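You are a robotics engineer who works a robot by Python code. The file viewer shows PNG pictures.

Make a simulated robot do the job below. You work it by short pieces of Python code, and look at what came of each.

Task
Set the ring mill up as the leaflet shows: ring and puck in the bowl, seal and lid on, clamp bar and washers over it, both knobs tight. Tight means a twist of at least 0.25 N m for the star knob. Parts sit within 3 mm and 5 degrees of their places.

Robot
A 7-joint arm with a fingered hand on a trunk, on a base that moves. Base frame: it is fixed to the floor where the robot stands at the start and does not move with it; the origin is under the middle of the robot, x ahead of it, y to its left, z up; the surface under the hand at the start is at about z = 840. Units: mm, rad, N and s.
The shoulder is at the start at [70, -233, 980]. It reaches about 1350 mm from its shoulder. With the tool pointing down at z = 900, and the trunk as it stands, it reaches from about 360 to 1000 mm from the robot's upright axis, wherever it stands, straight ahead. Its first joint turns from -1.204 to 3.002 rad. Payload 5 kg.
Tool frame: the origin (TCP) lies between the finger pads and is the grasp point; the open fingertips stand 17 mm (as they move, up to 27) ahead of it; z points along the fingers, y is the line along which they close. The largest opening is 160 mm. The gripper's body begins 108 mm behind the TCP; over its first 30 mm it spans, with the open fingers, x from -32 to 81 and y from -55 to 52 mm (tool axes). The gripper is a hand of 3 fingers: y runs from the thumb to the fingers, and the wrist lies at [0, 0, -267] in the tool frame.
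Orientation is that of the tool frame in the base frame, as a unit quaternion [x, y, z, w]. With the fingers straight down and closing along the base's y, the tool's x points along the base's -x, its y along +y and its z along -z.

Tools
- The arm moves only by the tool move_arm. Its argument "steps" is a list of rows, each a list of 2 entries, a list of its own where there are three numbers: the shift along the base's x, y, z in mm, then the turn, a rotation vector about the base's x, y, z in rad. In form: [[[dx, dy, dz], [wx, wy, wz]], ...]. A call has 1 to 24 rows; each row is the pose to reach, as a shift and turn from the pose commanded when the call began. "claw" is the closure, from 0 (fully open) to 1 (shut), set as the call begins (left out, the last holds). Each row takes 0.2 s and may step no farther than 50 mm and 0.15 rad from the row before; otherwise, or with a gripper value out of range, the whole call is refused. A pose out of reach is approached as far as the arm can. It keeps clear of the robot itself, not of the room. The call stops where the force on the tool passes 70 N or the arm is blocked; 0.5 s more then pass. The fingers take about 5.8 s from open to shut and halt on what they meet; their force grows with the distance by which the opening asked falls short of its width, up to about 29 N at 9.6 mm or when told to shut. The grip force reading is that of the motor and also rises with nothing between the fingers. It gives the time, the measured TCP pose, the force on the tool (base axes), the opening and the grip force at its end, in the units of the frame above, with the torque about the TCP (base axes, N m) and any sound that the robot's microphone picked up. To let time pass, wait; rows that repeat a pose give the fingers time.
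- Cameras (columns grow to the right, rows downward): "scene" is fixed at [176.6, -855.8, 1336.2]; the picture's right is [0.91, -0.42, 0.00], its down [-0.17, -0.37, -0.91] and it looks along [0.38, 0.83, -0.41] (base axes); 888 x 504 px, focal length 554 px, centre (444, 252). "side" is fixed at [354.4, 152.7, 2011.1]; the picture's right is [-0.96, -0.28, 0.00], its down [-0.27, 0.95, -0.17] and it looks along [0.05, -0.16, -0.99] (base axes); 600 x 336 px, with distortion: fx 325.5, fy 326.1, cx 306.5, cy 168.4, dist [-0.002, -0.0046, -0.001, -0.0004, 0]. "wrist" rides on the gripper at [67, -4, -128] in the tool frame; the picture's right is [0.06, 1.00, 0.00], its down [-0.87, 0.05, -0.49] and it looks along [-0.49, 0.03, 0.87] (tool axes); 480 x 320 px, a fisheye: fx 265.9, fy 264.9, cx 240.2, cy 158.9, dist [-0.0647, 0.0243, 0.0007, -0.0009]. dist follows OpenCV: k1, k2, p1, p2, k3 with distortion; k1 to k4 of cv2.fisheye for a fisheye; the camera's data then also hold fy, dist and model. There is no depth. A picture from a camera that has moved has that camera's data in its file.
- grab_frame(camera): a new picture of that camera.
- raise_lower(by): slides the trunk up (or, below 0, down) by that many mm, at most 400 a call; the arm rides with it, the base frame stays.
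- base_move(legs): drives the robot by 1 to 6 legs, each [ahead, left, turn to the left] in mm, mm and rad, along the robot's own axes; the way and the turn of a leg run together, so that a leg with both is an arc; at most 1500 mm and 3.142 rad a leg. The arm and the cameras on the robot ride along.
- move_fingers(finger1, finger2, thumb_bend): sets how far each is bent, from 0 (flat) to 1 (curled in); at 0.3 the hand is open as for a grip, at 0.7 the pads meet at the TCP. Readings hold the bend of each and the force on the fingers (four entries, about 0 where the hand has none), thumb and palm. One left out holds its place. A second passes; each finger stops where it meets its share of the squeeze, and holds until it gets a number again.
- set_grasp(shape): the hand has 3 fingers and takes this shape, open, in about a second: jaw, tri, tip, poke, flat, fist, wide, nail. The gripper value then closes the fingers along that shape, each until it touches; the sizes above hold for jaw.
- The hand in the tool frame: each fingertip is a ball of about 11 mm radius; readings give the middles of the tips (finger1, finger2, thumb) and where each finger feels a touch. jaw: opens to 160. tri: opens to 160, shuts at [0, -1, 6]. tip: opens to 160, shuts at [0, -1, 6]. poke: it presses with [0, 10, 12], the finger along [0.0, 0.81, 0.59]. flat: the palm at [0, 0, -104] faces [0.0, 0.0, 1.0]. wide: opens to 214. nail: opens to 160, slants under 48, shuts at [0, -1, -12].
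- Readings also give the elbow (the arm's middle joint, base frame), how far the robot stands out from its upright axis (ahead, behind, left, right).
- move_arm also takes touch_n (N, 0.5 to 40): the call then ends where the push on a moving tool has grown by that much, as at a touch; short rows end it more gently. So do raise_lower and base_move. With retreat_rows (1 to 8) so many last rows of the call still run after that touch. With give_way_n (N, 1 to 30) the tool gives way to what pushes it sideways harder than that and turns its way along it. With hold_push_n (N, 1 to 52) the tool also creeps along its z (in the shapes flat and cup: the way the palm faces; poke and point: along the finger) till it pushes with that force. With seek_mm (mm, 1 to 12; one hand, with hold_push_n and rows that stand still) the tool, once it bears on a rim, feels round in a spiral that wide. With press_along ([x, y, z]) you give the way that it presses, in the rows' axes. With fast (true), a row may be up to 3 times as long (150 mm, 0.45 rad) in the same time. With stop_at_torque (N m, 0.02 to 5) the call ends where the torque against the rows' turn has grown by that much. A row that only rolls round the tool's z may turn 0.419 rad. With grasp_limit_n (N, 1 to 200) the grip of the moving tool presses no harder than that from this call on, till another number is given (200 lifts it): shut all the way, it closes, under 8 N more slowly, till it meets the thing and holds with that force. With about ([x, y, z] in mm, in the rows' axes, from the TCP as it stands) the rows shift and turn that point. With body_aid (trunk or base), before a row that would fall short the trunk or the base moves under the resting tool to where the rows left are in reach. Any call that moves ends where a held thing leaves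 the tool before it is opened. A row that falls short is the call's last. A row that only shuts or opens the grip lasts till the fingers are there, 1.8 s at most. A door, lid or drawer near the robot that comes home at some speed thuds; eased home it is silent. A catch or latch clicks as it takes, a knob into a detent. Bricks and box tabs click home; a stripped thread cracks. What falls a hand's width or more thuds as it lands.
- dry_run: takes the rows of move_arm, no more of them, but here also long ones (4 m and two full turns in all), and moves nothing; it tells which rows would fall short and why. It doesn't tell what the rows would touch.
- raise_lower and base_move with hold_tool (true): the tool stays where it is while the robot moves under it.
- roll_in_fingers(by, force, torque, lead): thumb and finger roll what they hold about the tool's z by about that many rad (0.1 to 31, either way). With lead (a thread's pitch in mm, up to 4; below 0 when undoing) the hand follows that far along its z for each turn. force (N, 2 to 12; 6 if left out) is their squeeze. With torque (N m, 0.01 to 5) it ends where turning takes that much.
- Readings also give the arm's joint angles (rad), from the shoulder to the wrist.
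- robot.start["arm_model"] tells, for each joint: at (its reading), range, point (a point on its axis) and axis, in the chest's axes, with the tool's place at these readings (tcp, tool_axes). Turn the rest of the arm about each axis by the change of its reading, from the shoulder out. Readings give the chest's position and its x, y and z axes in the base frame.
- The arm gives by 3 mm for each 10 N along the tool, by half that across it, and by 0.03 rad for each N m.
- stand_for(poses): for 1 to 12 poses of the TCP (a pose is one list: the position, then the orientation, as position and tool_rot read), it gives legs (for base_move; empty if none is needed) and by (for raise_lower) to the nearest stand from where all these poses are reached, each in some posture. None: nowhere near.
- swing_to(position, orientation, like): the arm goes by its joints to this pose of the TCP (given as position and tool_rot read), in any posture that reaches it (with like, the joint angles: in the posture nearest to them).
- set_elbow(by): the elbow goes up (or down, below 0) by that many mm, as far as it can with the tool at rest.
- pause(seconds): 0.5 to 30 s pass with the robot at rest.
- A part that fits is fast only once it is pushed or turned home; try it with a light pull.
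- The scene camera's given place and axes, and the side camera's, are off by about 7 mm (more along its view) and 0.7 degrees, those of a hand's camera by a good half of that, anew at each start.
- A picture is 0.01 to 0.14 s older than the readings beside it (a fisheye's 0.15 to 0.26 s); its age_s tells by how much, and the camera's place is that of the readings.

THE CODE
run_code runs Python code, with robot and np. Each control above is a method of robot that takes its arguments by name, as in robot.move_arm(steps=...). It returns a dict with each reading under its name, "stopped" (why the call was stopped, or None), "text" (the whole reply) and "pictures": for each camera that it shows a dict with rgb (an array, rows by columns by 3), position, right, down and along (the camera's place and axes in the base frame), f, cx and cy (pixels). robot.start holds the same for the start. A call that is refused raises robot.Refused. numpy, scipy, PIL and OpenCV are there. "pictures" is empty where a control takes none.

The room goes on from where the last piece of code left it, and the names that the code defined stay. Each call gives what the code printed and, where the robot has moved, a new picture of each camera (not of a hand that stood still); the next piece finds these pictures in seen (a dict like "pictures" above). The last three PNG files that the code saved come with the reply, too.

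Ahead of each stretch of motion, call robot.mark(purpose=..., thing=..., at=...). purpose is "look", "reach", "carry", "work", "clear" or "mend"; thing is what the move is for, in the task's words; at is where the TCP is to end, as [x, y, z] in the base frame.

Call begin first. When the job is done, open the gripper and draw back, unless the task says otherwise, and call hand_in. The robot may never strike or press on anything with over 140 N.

Request:
begin()

```text
The code runs in /workdir/runs/start0.
t: 0.0
position: [476.7, -345.7, 1144.5]
tool_rot: [0.0, 1.0, -0.001, -0.001]
contact_force: [0.2, 0.0, 0.0]
moment: [0.03, 0.0, -0.02]
width: 159.8
grasp_force: 0.1
shape: jaw
bend: [0.3, 0.3, 0.3]
finger forces: [0.0, 0.1, 0.0, 0.0, 0.0, 0.0]
fingertips: [[14.9, 90.3, 7.0], [-14.6, 90.1, 6.6], [-0.5, -91.2, 4.5]]
joint angles: [0.084, 2.564, 0.49, 2.046, -1.379, 1.101, 0.82]
elbow: [62.7, -525.0, 1461.3]
trunk travel left (down, up): [-370.0, 570.0]
robot x, y, heading: [2.4, -1.2, -0.005]
stands out: [539.0, 280.0, 280.0, 627.0]
chest position: [1.1, -4.3, 980.0]
chest axes: [[1.0, 0.0, -0.0018], [0.0, 1.0, 0.0041], [0.0018, -0.0041, 1.0]]
at 0 s; pictures: scene, wrist, side
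```

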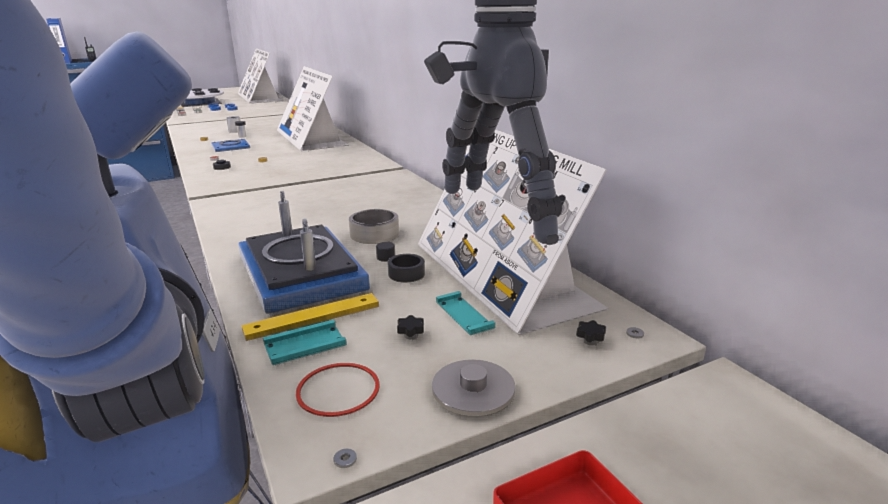

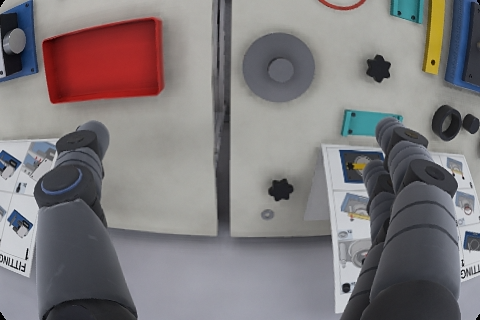

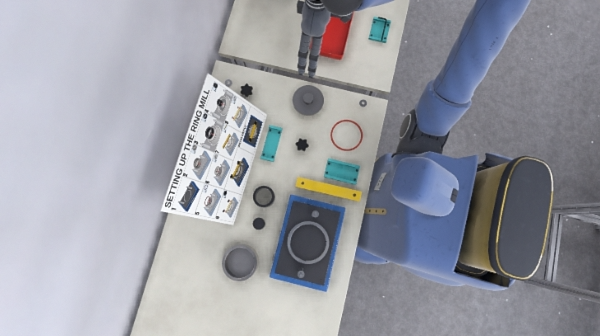

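```python
from PIL import Image
import cv2
print(robot.start.keys())
for k,v in robot.start['pictures'].items():
    print(k,{a:(b if a!='rgb' else b.shape) for a,b in v.items()})
print(robot.start['arm_model'])
def crop(pic,x0,y0,x1,y1,s,name):
    im=Image.fromarray(pic['rgb'] if isinstance(pic,dict) else pic).crop((x0,y0,x1,y1)).resize((int((x1-x0)*s),int((y1-y0)*s)),Image.LANCZOS)
    im.save(name)
P=robot.start['pictures']
crop(P['scene'],400,120,620,340,5,'a.png')
crop(P['side'],150,60,400,300,5,'b.png')
crop(P['scene'],220,170,520,480,4,'c.png')
```

```text
dict_keys(['stopped', 'text', 't', 'position', 'tool_rot', 'contact_force', 'moment', 'width', 'grasp_force', 'shape', 'bend', 'finger forces', 'fingertips', 'joint angles', 'elbow', 'trunk travel left (down, up)', 'robot x, y, heading', 'stands out', 'chest position', 'chest axes', 'pictures', 'arm_model'])
scene {'position': array([ 176.6, -855.8, 1336.2]), 'right': array([ 0.9089, -0.4169,  0.    ]), 'down': array([-0.1697, -0.3699, -0.9135]), 'along': array([ 0.3808,  0.8303, -0.4069]), 'f': 554.0, 'cx': 444.0, 'cy': 252.0, 'age_s': 0.083, 'rgb': (504, 888, 3)}
wrist {'position': array([ 408.9, -348.5, 1273.8]), 'right': array([-0.0616,  0.9981,  0.001 ]), 'down': array([0.8699, 0.0533, 0.4903]), 'along': array([ 0.4894,  0.0311, -0.8715]), 'f': 265.9, 'cx': 240.2, 'cy': 158.9, 'fy': 264.9, 'dist': array([-0.0647,  0.0243,  0.0007, -0.0009]), 'model': 'fisheye', 'age_s': 0.198, 'rgb': (320, 480, 3)}
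side {'position': array([ 354.4,  152.7, 2011.1]), 'right': array([-0.9606, -0.2778,  0.    ]), 'down': array([-0.2739,  0.947 , -0.1679]), 'along': array([ 0.0466, -0.1612, -0.9858]), 'f': 325.5, 'cx': 306.5, 'cy': 168.4, 'fy': 326.1, 'dist': array([-0.002 , -0.0046, -0.001 , -0.0004,  0.    ]), 'model': 'radial', 'age_s': 0.088, 'rgb': (336, 600, 3)}
{'at': [0.08325, 2.56424, 0.49079, 2.04465, -1.37864, 1.10218, 0.81961], 'range': [[-1.15192, 2.96706], [-0.40143, 2.56563], [-2.56563, 2.56563], [0.03491, 2.51327], [-1.46608, 1.46608], [-2.00713, 2.00713], [-3.00197, 3.00197]], 'point': [[68.3, -141.3, 1.2], [68.3, -229.2, 1.6], [56.3, -320.6, 142.6], [60.6, -519.0, 484.1], [410.2, -275.8, 480.2], [471.7, -333.5, 438.2], [471.8, -333.9, 383.2]], 'axis': [[0.0, -1.0, 0.0041], [-0.9964, -0.0003, -0.0849], [-0.0711, -0.5425, 0.8371], [-0.5105, 0.7407, 0.4367], [0.3278, -0.3019, 0.8952], [0.6828, 0.7306, -0.0036], [0.0025, -0.0073, -1.0]], 'slides': [False, False, False, False, False, False, False], 'tcp': [472.4, -335.4, 171.5], 'tool_axes': [[-1.0, 0.0004, -0.0025], [0.0005, 1.0, -0.0073], [0.0025, -0.0073, -1.0]]}
at 0 s; pictures: a.png, b.png, c.png
```

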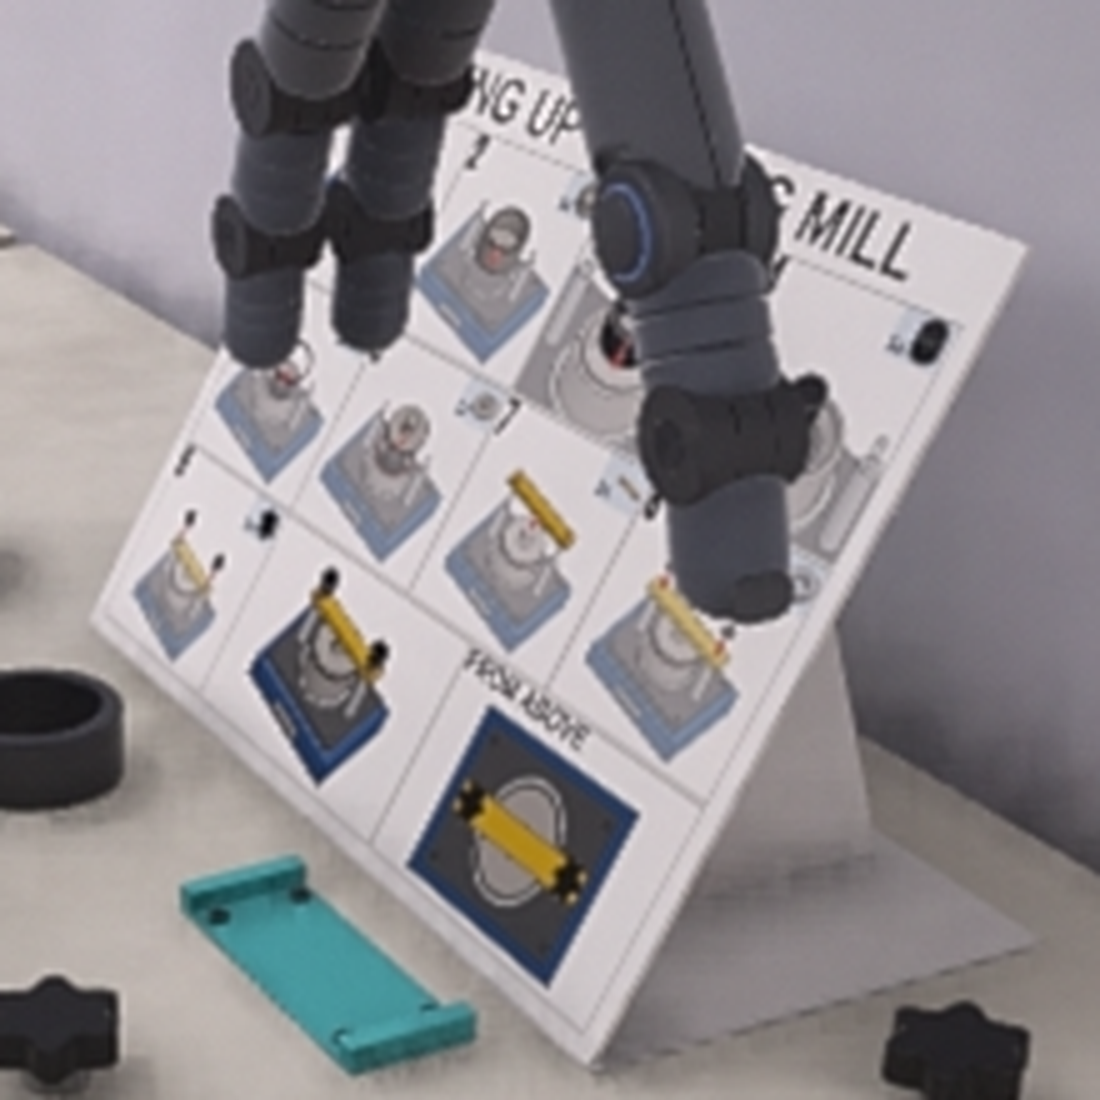

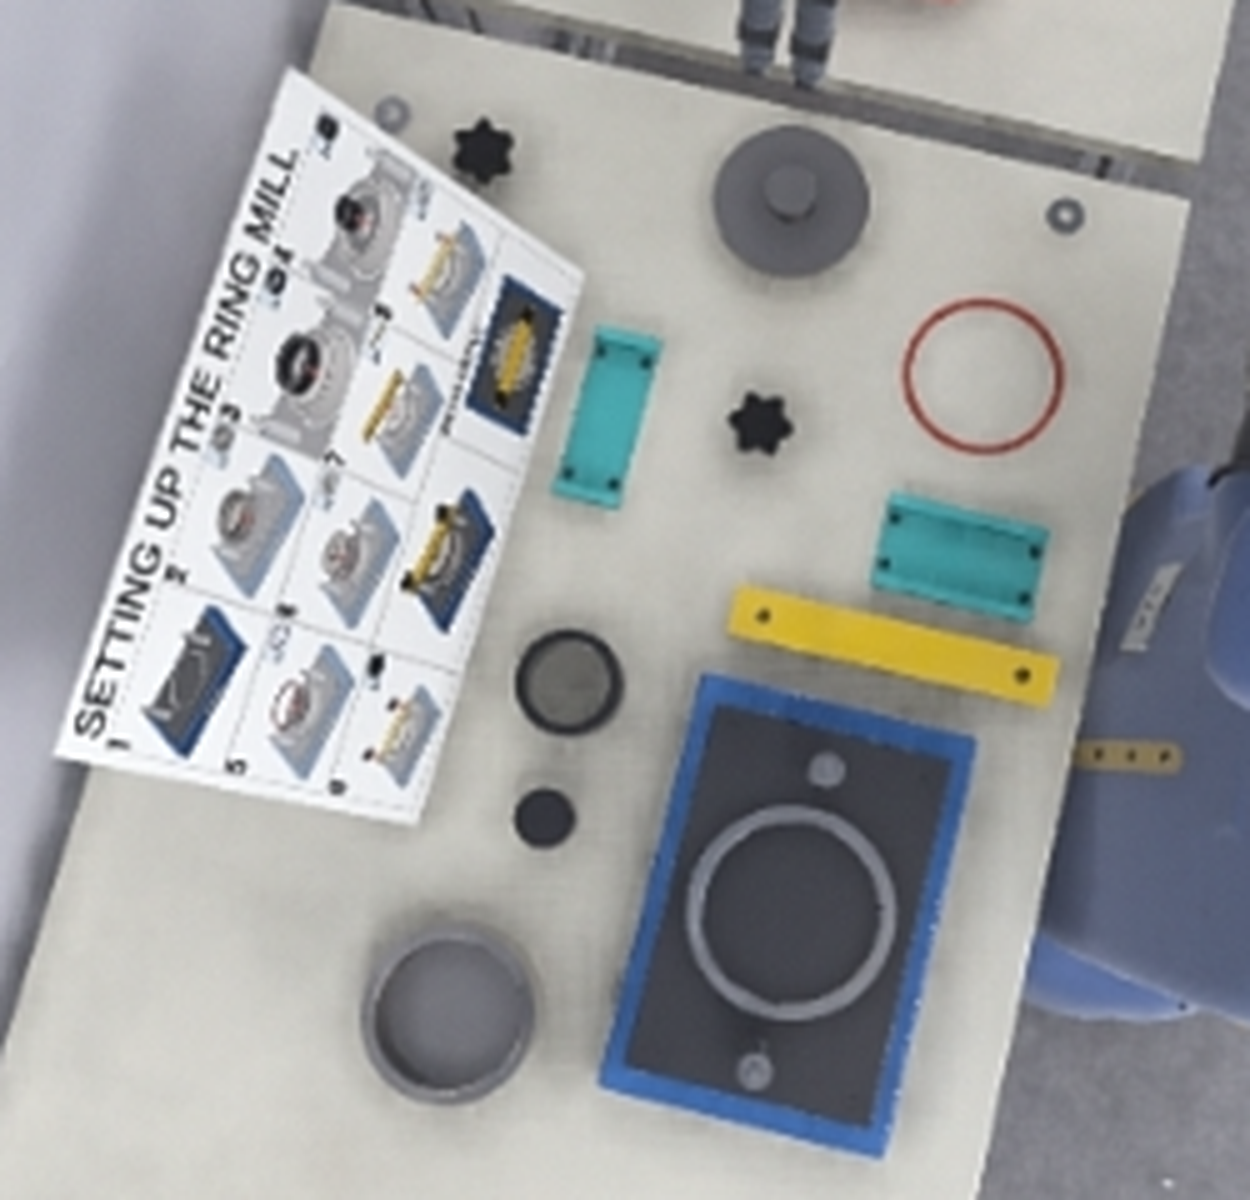

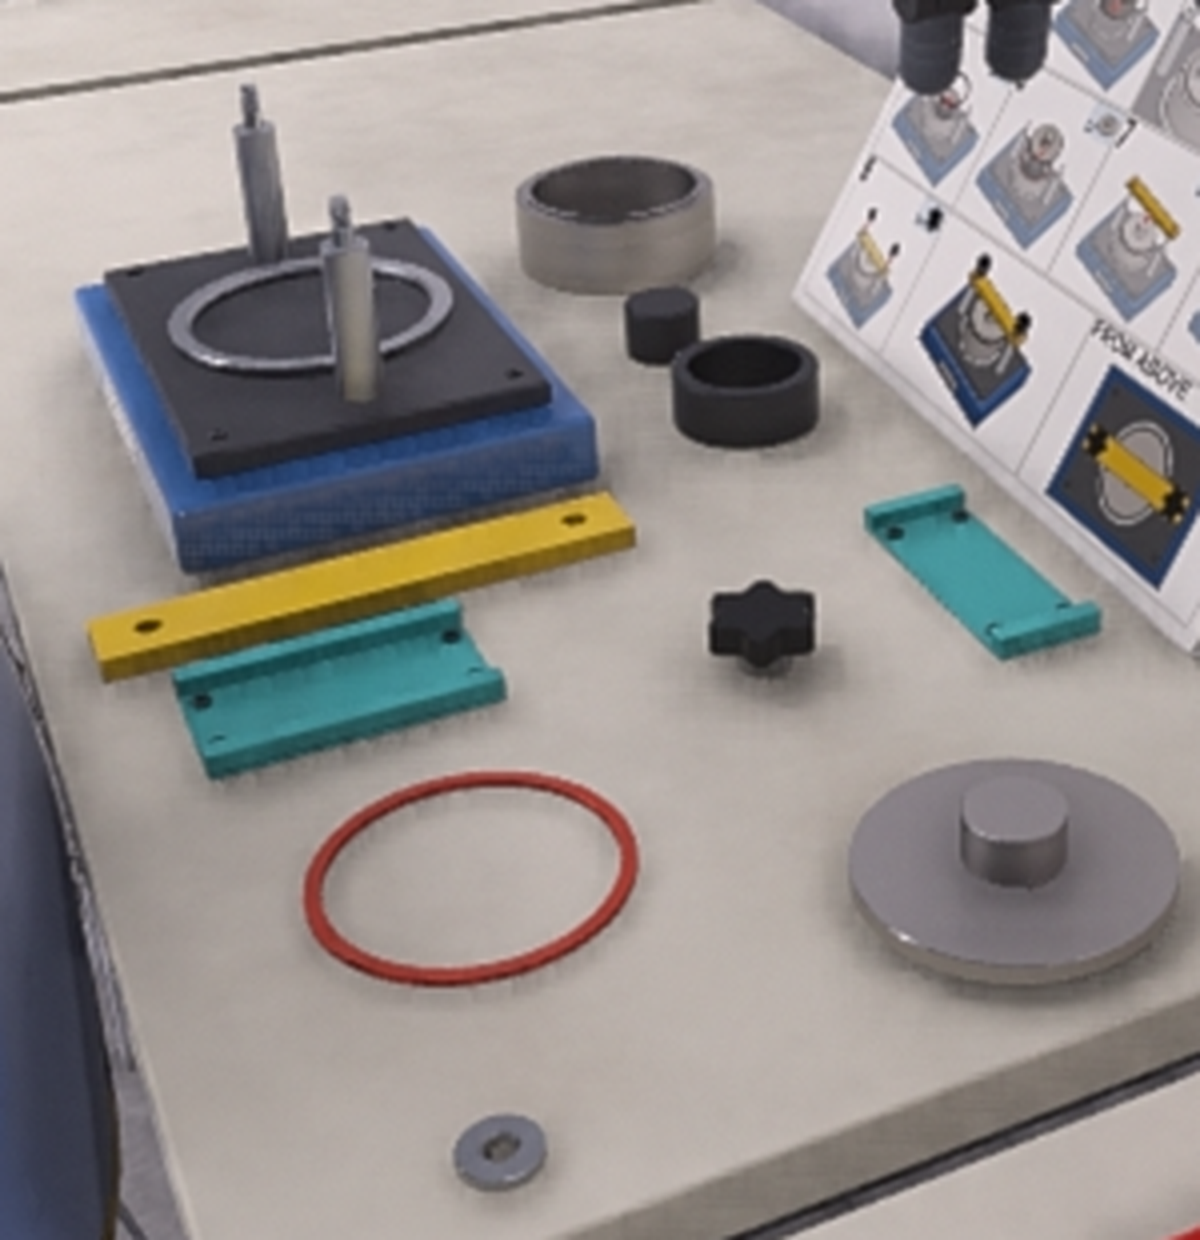

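```python
from scipy.spatial.transform import Rotation as Rot
from scipy.optimize import least_squares
def avg(cam,n=8):
    ims=[]
    for i in range(n):
        r=robot.grab_frame(camera=cam)
        p=r['pictures'][cam]; ims.append(p['rgb'].astype(float))
    q=dict(p); q['rgb']=np.clip(np.mean(ims,0)+.5,0,255).astype(np.uint8); q['fl']=np.mean(ims,0)
    return q
def Rc(c): return np.array([c['right'],c['down'],c['along']],float)
def proj(c,X):
    X=np.atleast_2d(np.array(X,float)); p=(X-np.array(c['position']))@Rc(c).T
    fx=c['f'];fy=c.get('fy',fx); m=c.get('model')
    if m=='fisheye':
        r=np.hypot(p[:,0],p[:,1]); th=np.arctan2(r,p[:,2]); k=c['dist']
        td=th*(1+k[0]*th**2+k[1]*th**4+k[2]*th**6+k[3]*th**8)
        x=p[:,0]/np.maximum(r,1e-9)*td; y=p[:,1]/np.maximum(r,1e-9)*td
    else:
        x=p[:,0]/p[:,2];y=p[:,1]/p[:,2]
        if m=='radial':
            k1,k2,p1,p2,k3=c['dist']; r2=x*x+y*y; d=1+k1*r2+k2*r2**2+k3*r2**3
            x,y=x*d+2*p1*x*y+p2*(r2+2*x*x), y*d+p1*(r2+2*y*y)+2*p2*x*y
    return np.c_[fx*x+c['cx'],fy*y+c['cy']]
def ray(c,uv):
    uv=np.atleast_2d(np.array(uv,float)); fx=c['f'];fy=c.get('fy',fx); m=c.get('model')
    x=(uv[:,0]-c['cx'])/fx;y=(uv[:,1]-c['cy'])/fy
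    if m=='fisheye':
        td=np.hypot(x,y); th=td.copy(); k=c['dist']
        for i in range(30): th=td/(1+k[0]*th**2+k[1]*th**4+k[2]*th**6+k[3]*th**8)
        s=np.sin(th)/np.maximum(td,1e-9); d=np.c_[x*s,y*s,np.cos(th)]
    else:
        if m=='radial':
            K=np.array([[fx,0,c['cx']],[0,fy,c['cy']],[0,0,1]])
            u=cv2.undistortPoints(uv.reshape(-1,1,2),K,np.array(c['dist'])).reshape(-1,2); x,y=u[:,0],u[:,1]
        d=np.c_[x,y,np.ones(len(x))]
    d=d@Rc(c); return d/np.linalg.norm(d,axis=1)[:,None]
def onz(c,uv,z):
    d=ray(c,uv); p=np.array(c['position']); t=(z-p[2])/d[:,2]; return p+d*t[:,None]
def tri(obs):
    A=np.zeros((3,3));b=np.zeros(3)
    for c,uv in obs:
        d=ray(c,uv)[0]; M=np.eye(3)-np.outer(d,d); A+=M; b+=M@np.array(c['position'])
    X=np.linalg.solve(A,b)
    return X,[np.round(proj(c,X)[0]-uv,1) for c,uv in obs]
import time
t0=time.time()
S0=avg('scene',10);D0=avg('side',10);W0=avg('wrist',10)
print(time.time()-t0)
np.set_printoptions(suppress=True,precision=2,linewidth=150)
def gcrop(pic,x0,y0,x1,y1,s,name,step=10,pts=None,gam=1.0):
    a=pic['rgb'] if isinstance(pic,dict) else pic
    if gam!=1: a=(255*(a/255.)**gam).astype(np.uint8)
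    im=np.array(Image.fromarray(a).crop((x0,y0,x1,y1)).resize((int((x1-x0)*s),int((y1-y0)*s)),Image.BICUBIC))
    if step:
        for x in range((x0//step+1)*step,x1,step):
            X=int((x-x0+.5)*s); cv2.line(im,(X,0),(X,8),(255,0,0),1); cv2.putText(im,str(x),(X-12,20),0,0.38,(255,0,0),1)
            for y in range((y0//step+1)*step,y1,step):
                cv2.circle(im,(X,int((y-y0+.5)*s)),1,(0,255,0),-1)
        for y in range((y0//step+1)*step,y1,step):
            Y=int((y-y0+.5)*s); cv2.line(im,(0,Y),(8,Y),(255,0,0),1); cv2.putText(im,str(y),(10,Y+4),0,0.38,(255,0,0),1)
    if pts is not None:
        for p in pts: cv2.circle(im,(int((p[0]-x0+.5)*s),int((p[1]-y0+.5)*s)),1,(255,0,255),-1)
    if name: Image.fromarray(im).save(name)
    return im
# leaflet rectify
def rect(pic,c4,name,w=1200,h=900):
    H=cv2.getPerspectiveTransform(np.float32(c4),np.float32([[0,0],[w,0],[w,h],[0,h]]))
    Image.fromarray(cv2.warpPerspective(pic['rgb'],H,(w,h),flags=cv2.INTER_CUBIC)).save(name)
rect(D0,[[160.5,210.5],[207.5,73],[266.5,114],[233,224.5]],'a.png')
crop(W0,0,0,480,320,3,'b.png')
```

```text
9.518404483795166
at 0 s; pictures: a.png, b.png
```

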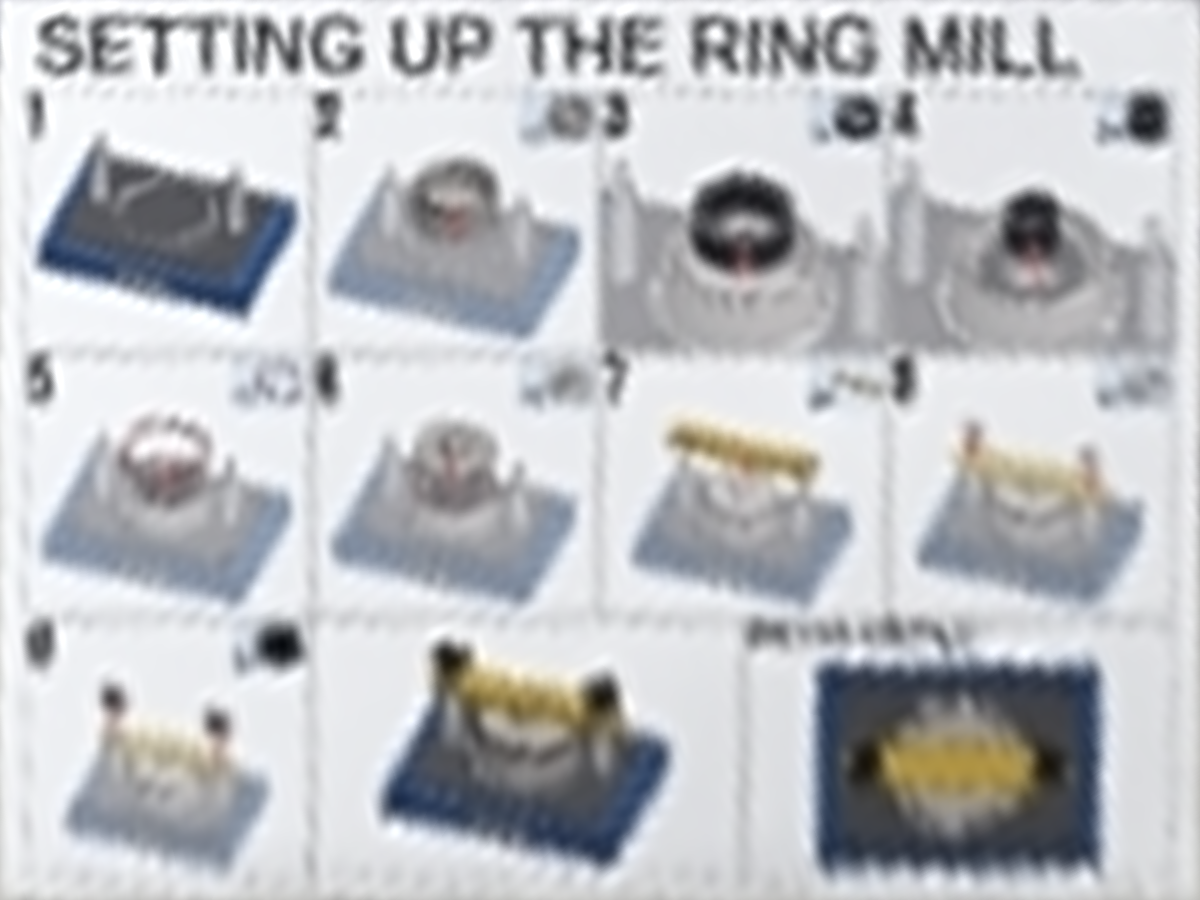

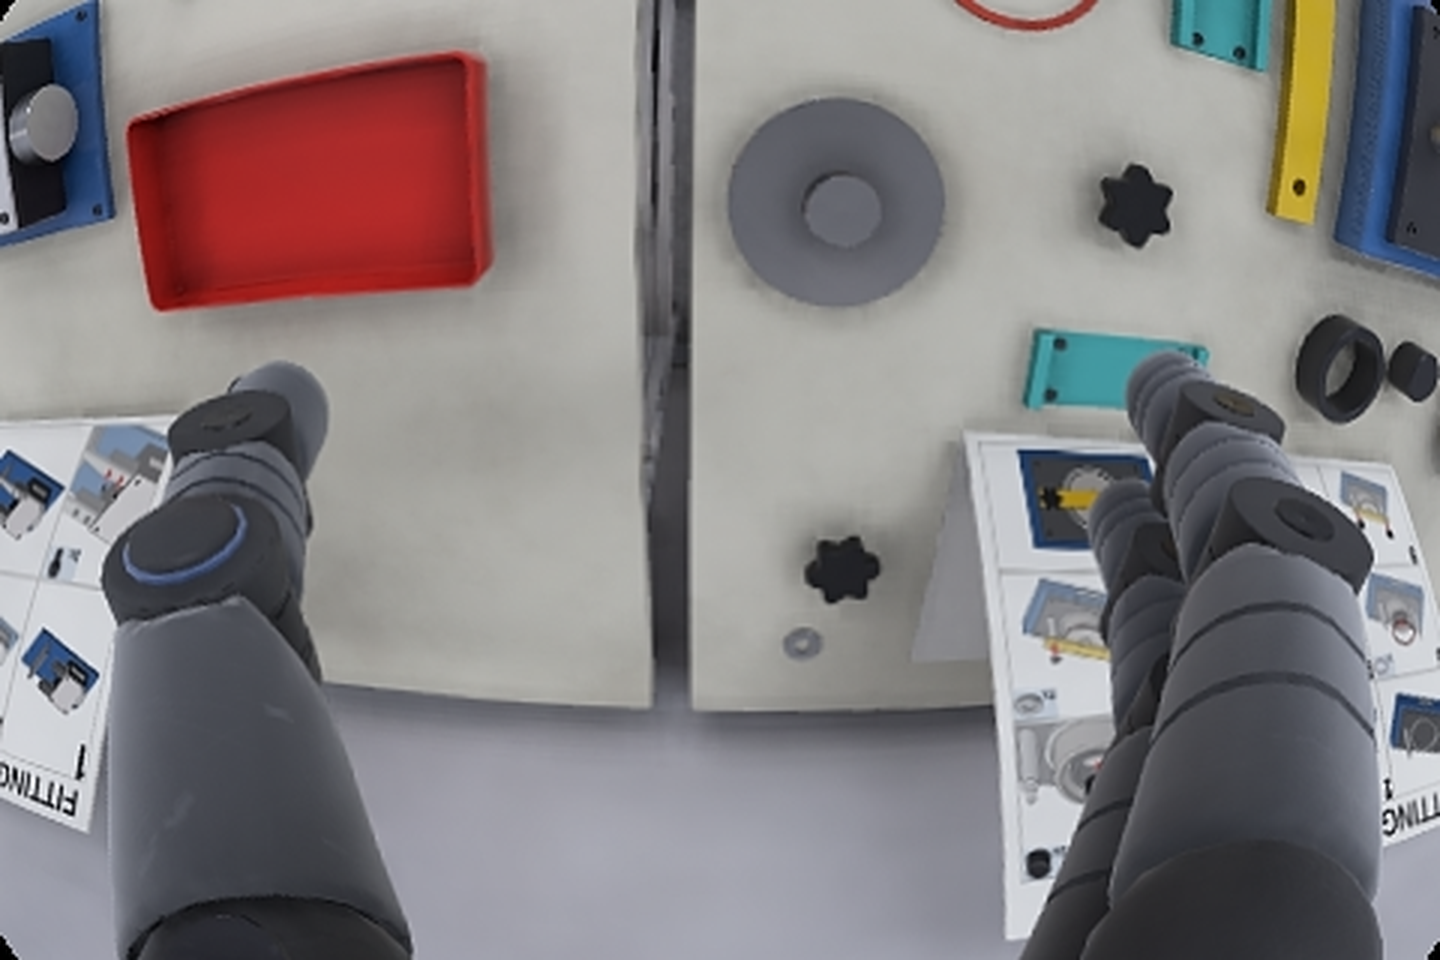

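```python
gcrop(S0,230,180,380,320,8,'a.png');gcrop(S0,340,195,440,295,11,'b.png');gcrop(D0,210,170,380,300,8,'c.png');
```

```text
at 0 s; pictures: a.png, b.png, c.png
```

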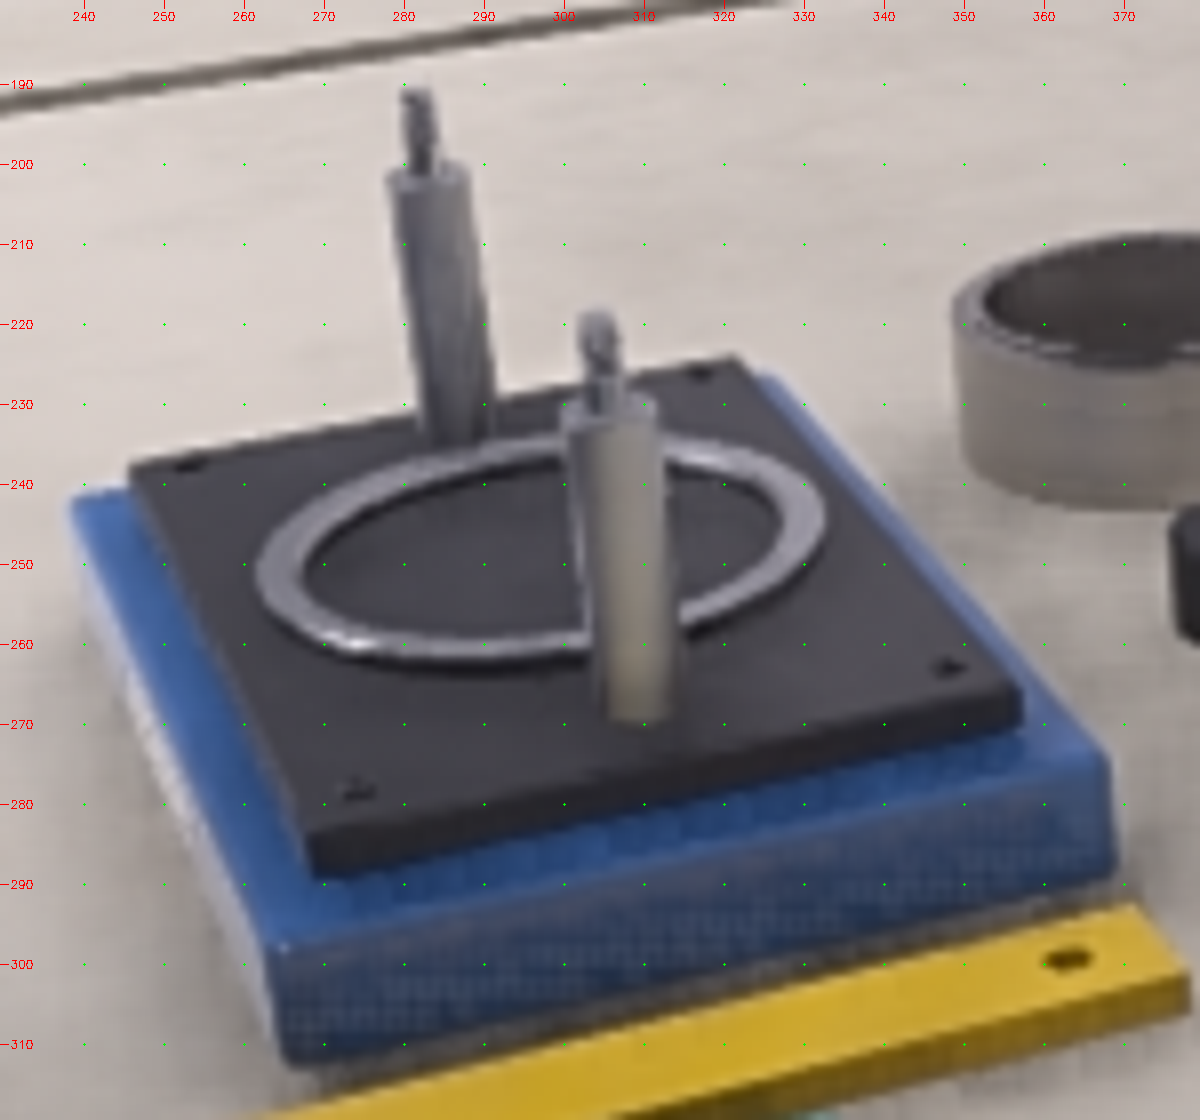

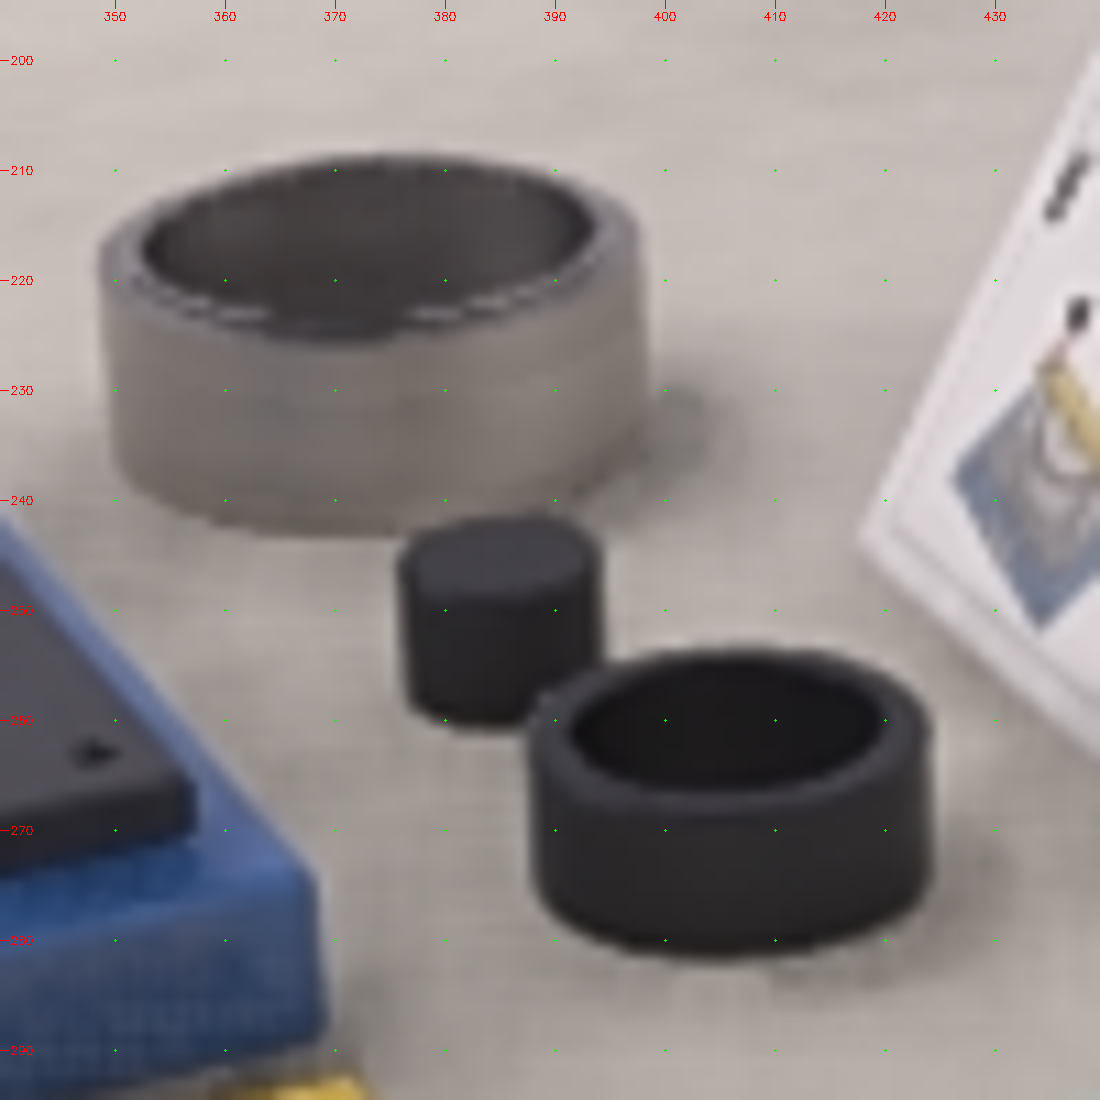

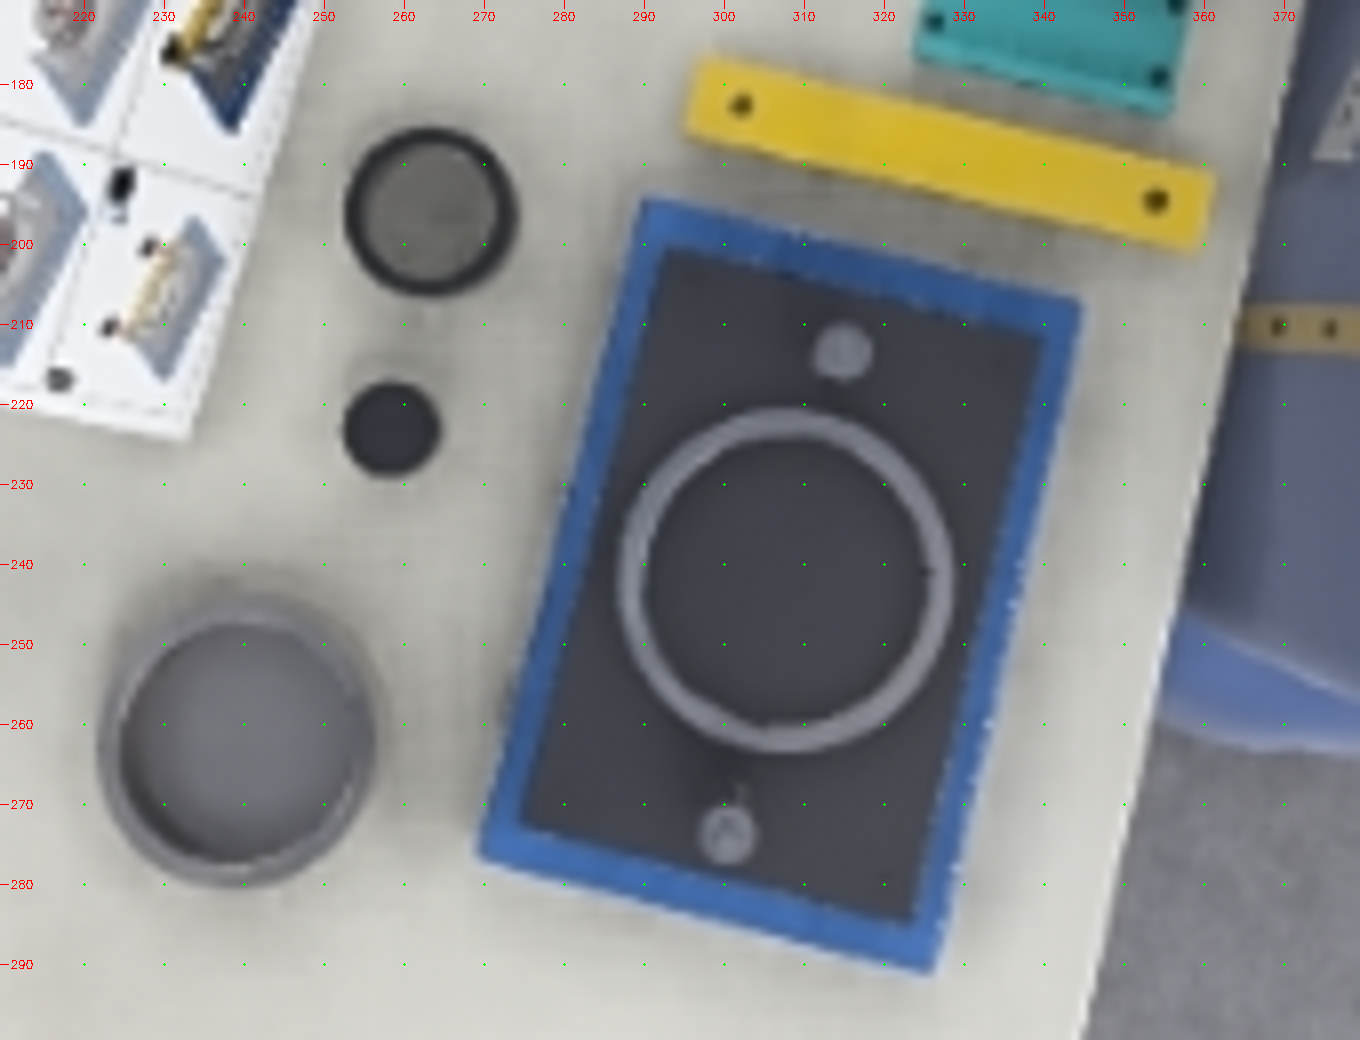

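```python
gcrop(S0,235,285,445,475,6,'a.png');gcrop(S0,425,280,715,430,5,'b.png');gcrop(D0,210,55,395,205,7,'c.png');
```

```text
at 0 s; pictures: a.png, b.png, c.png
```

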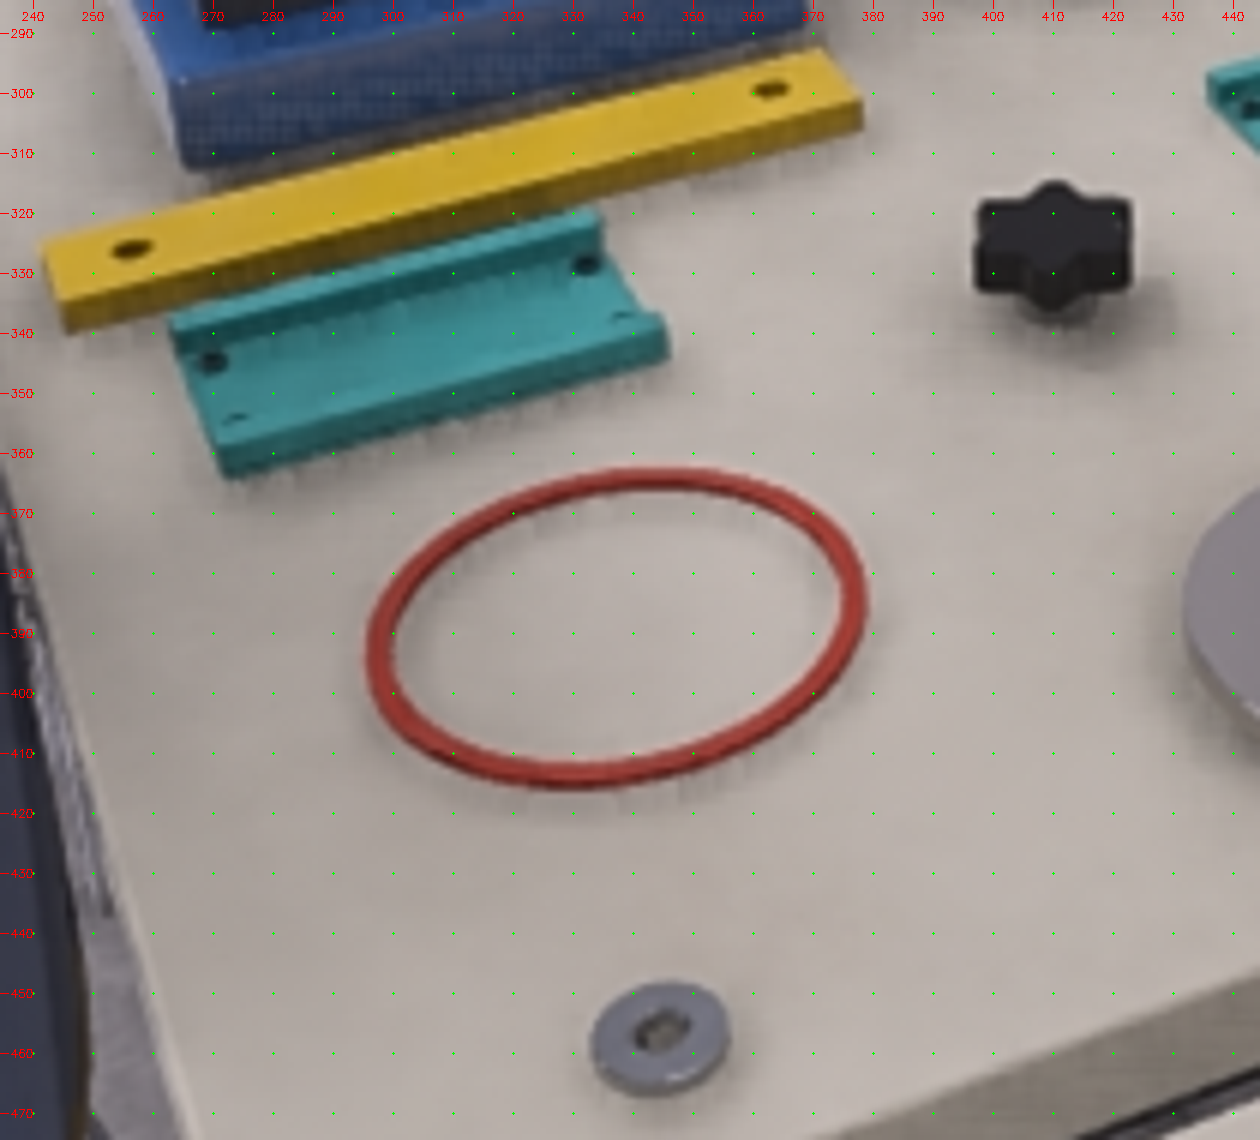

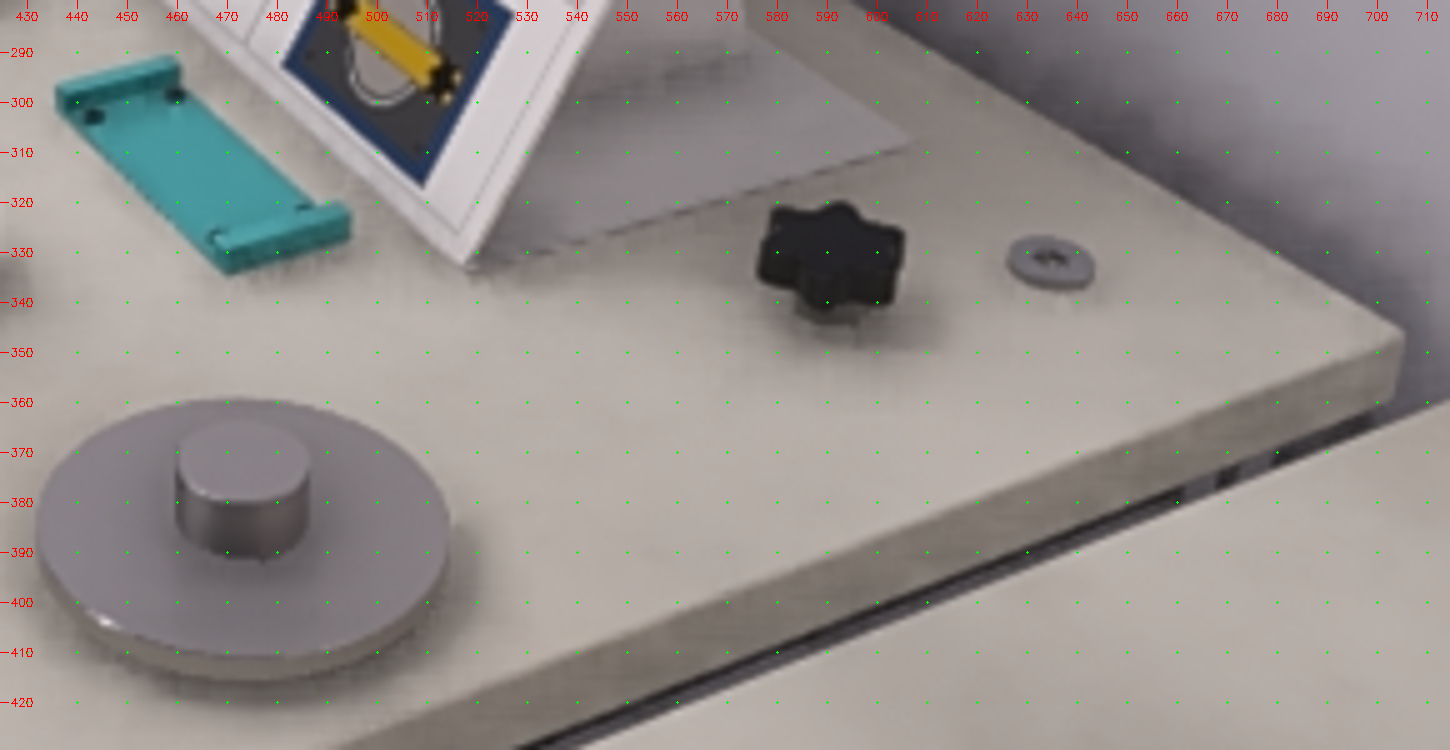

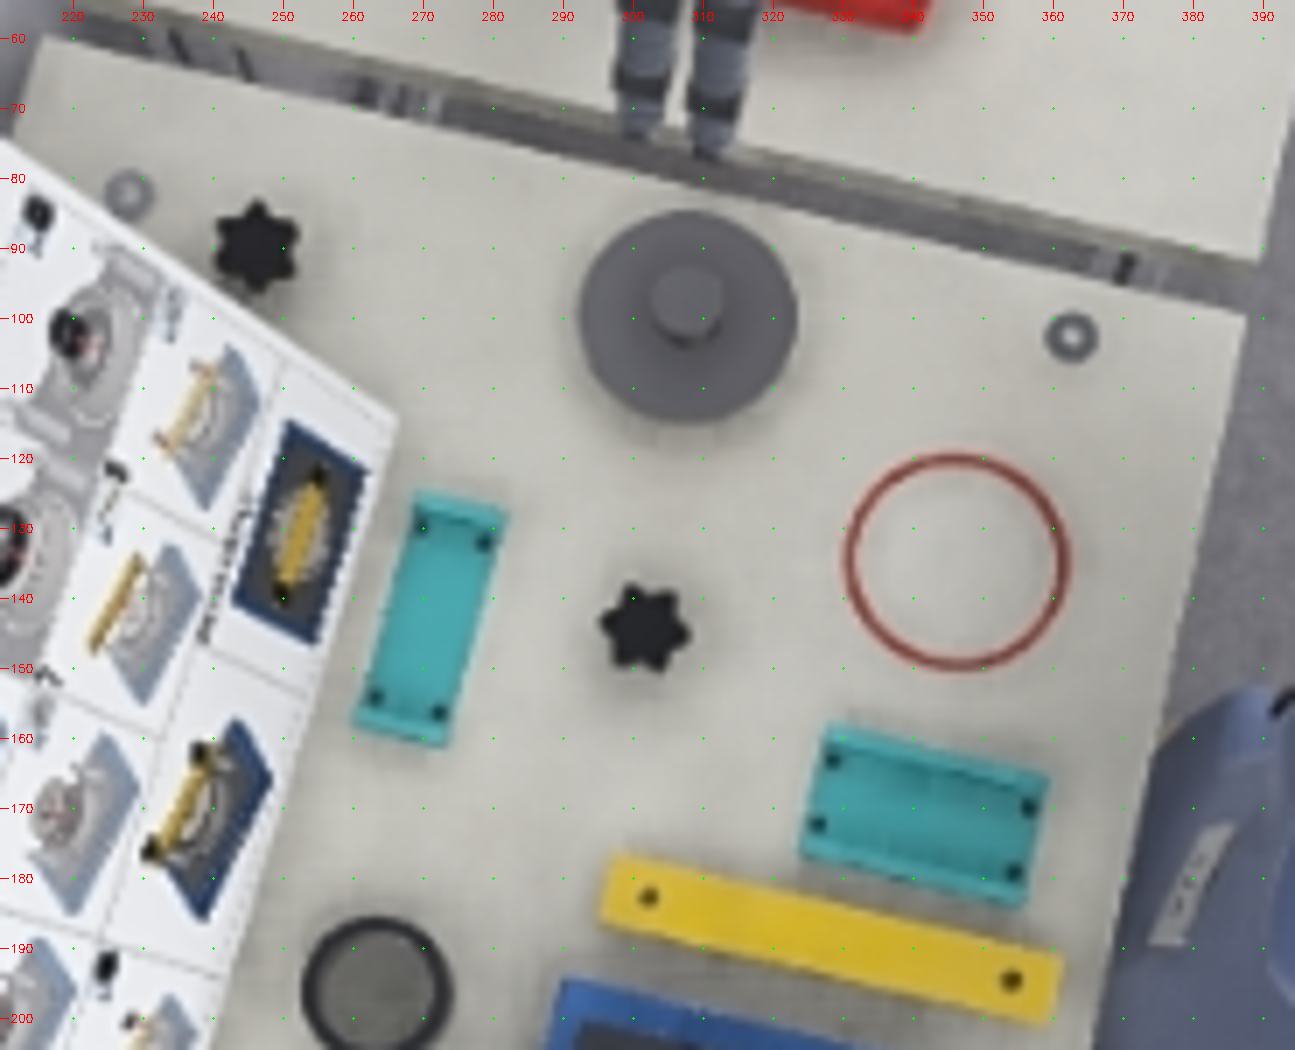

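```python
gcrop(W0,220,0,480,150,6,'a.png');gcrop(W0,220,130,360,250,8,'b.png');
```

```text
at 0 s; pictures: a.png, b.png
```

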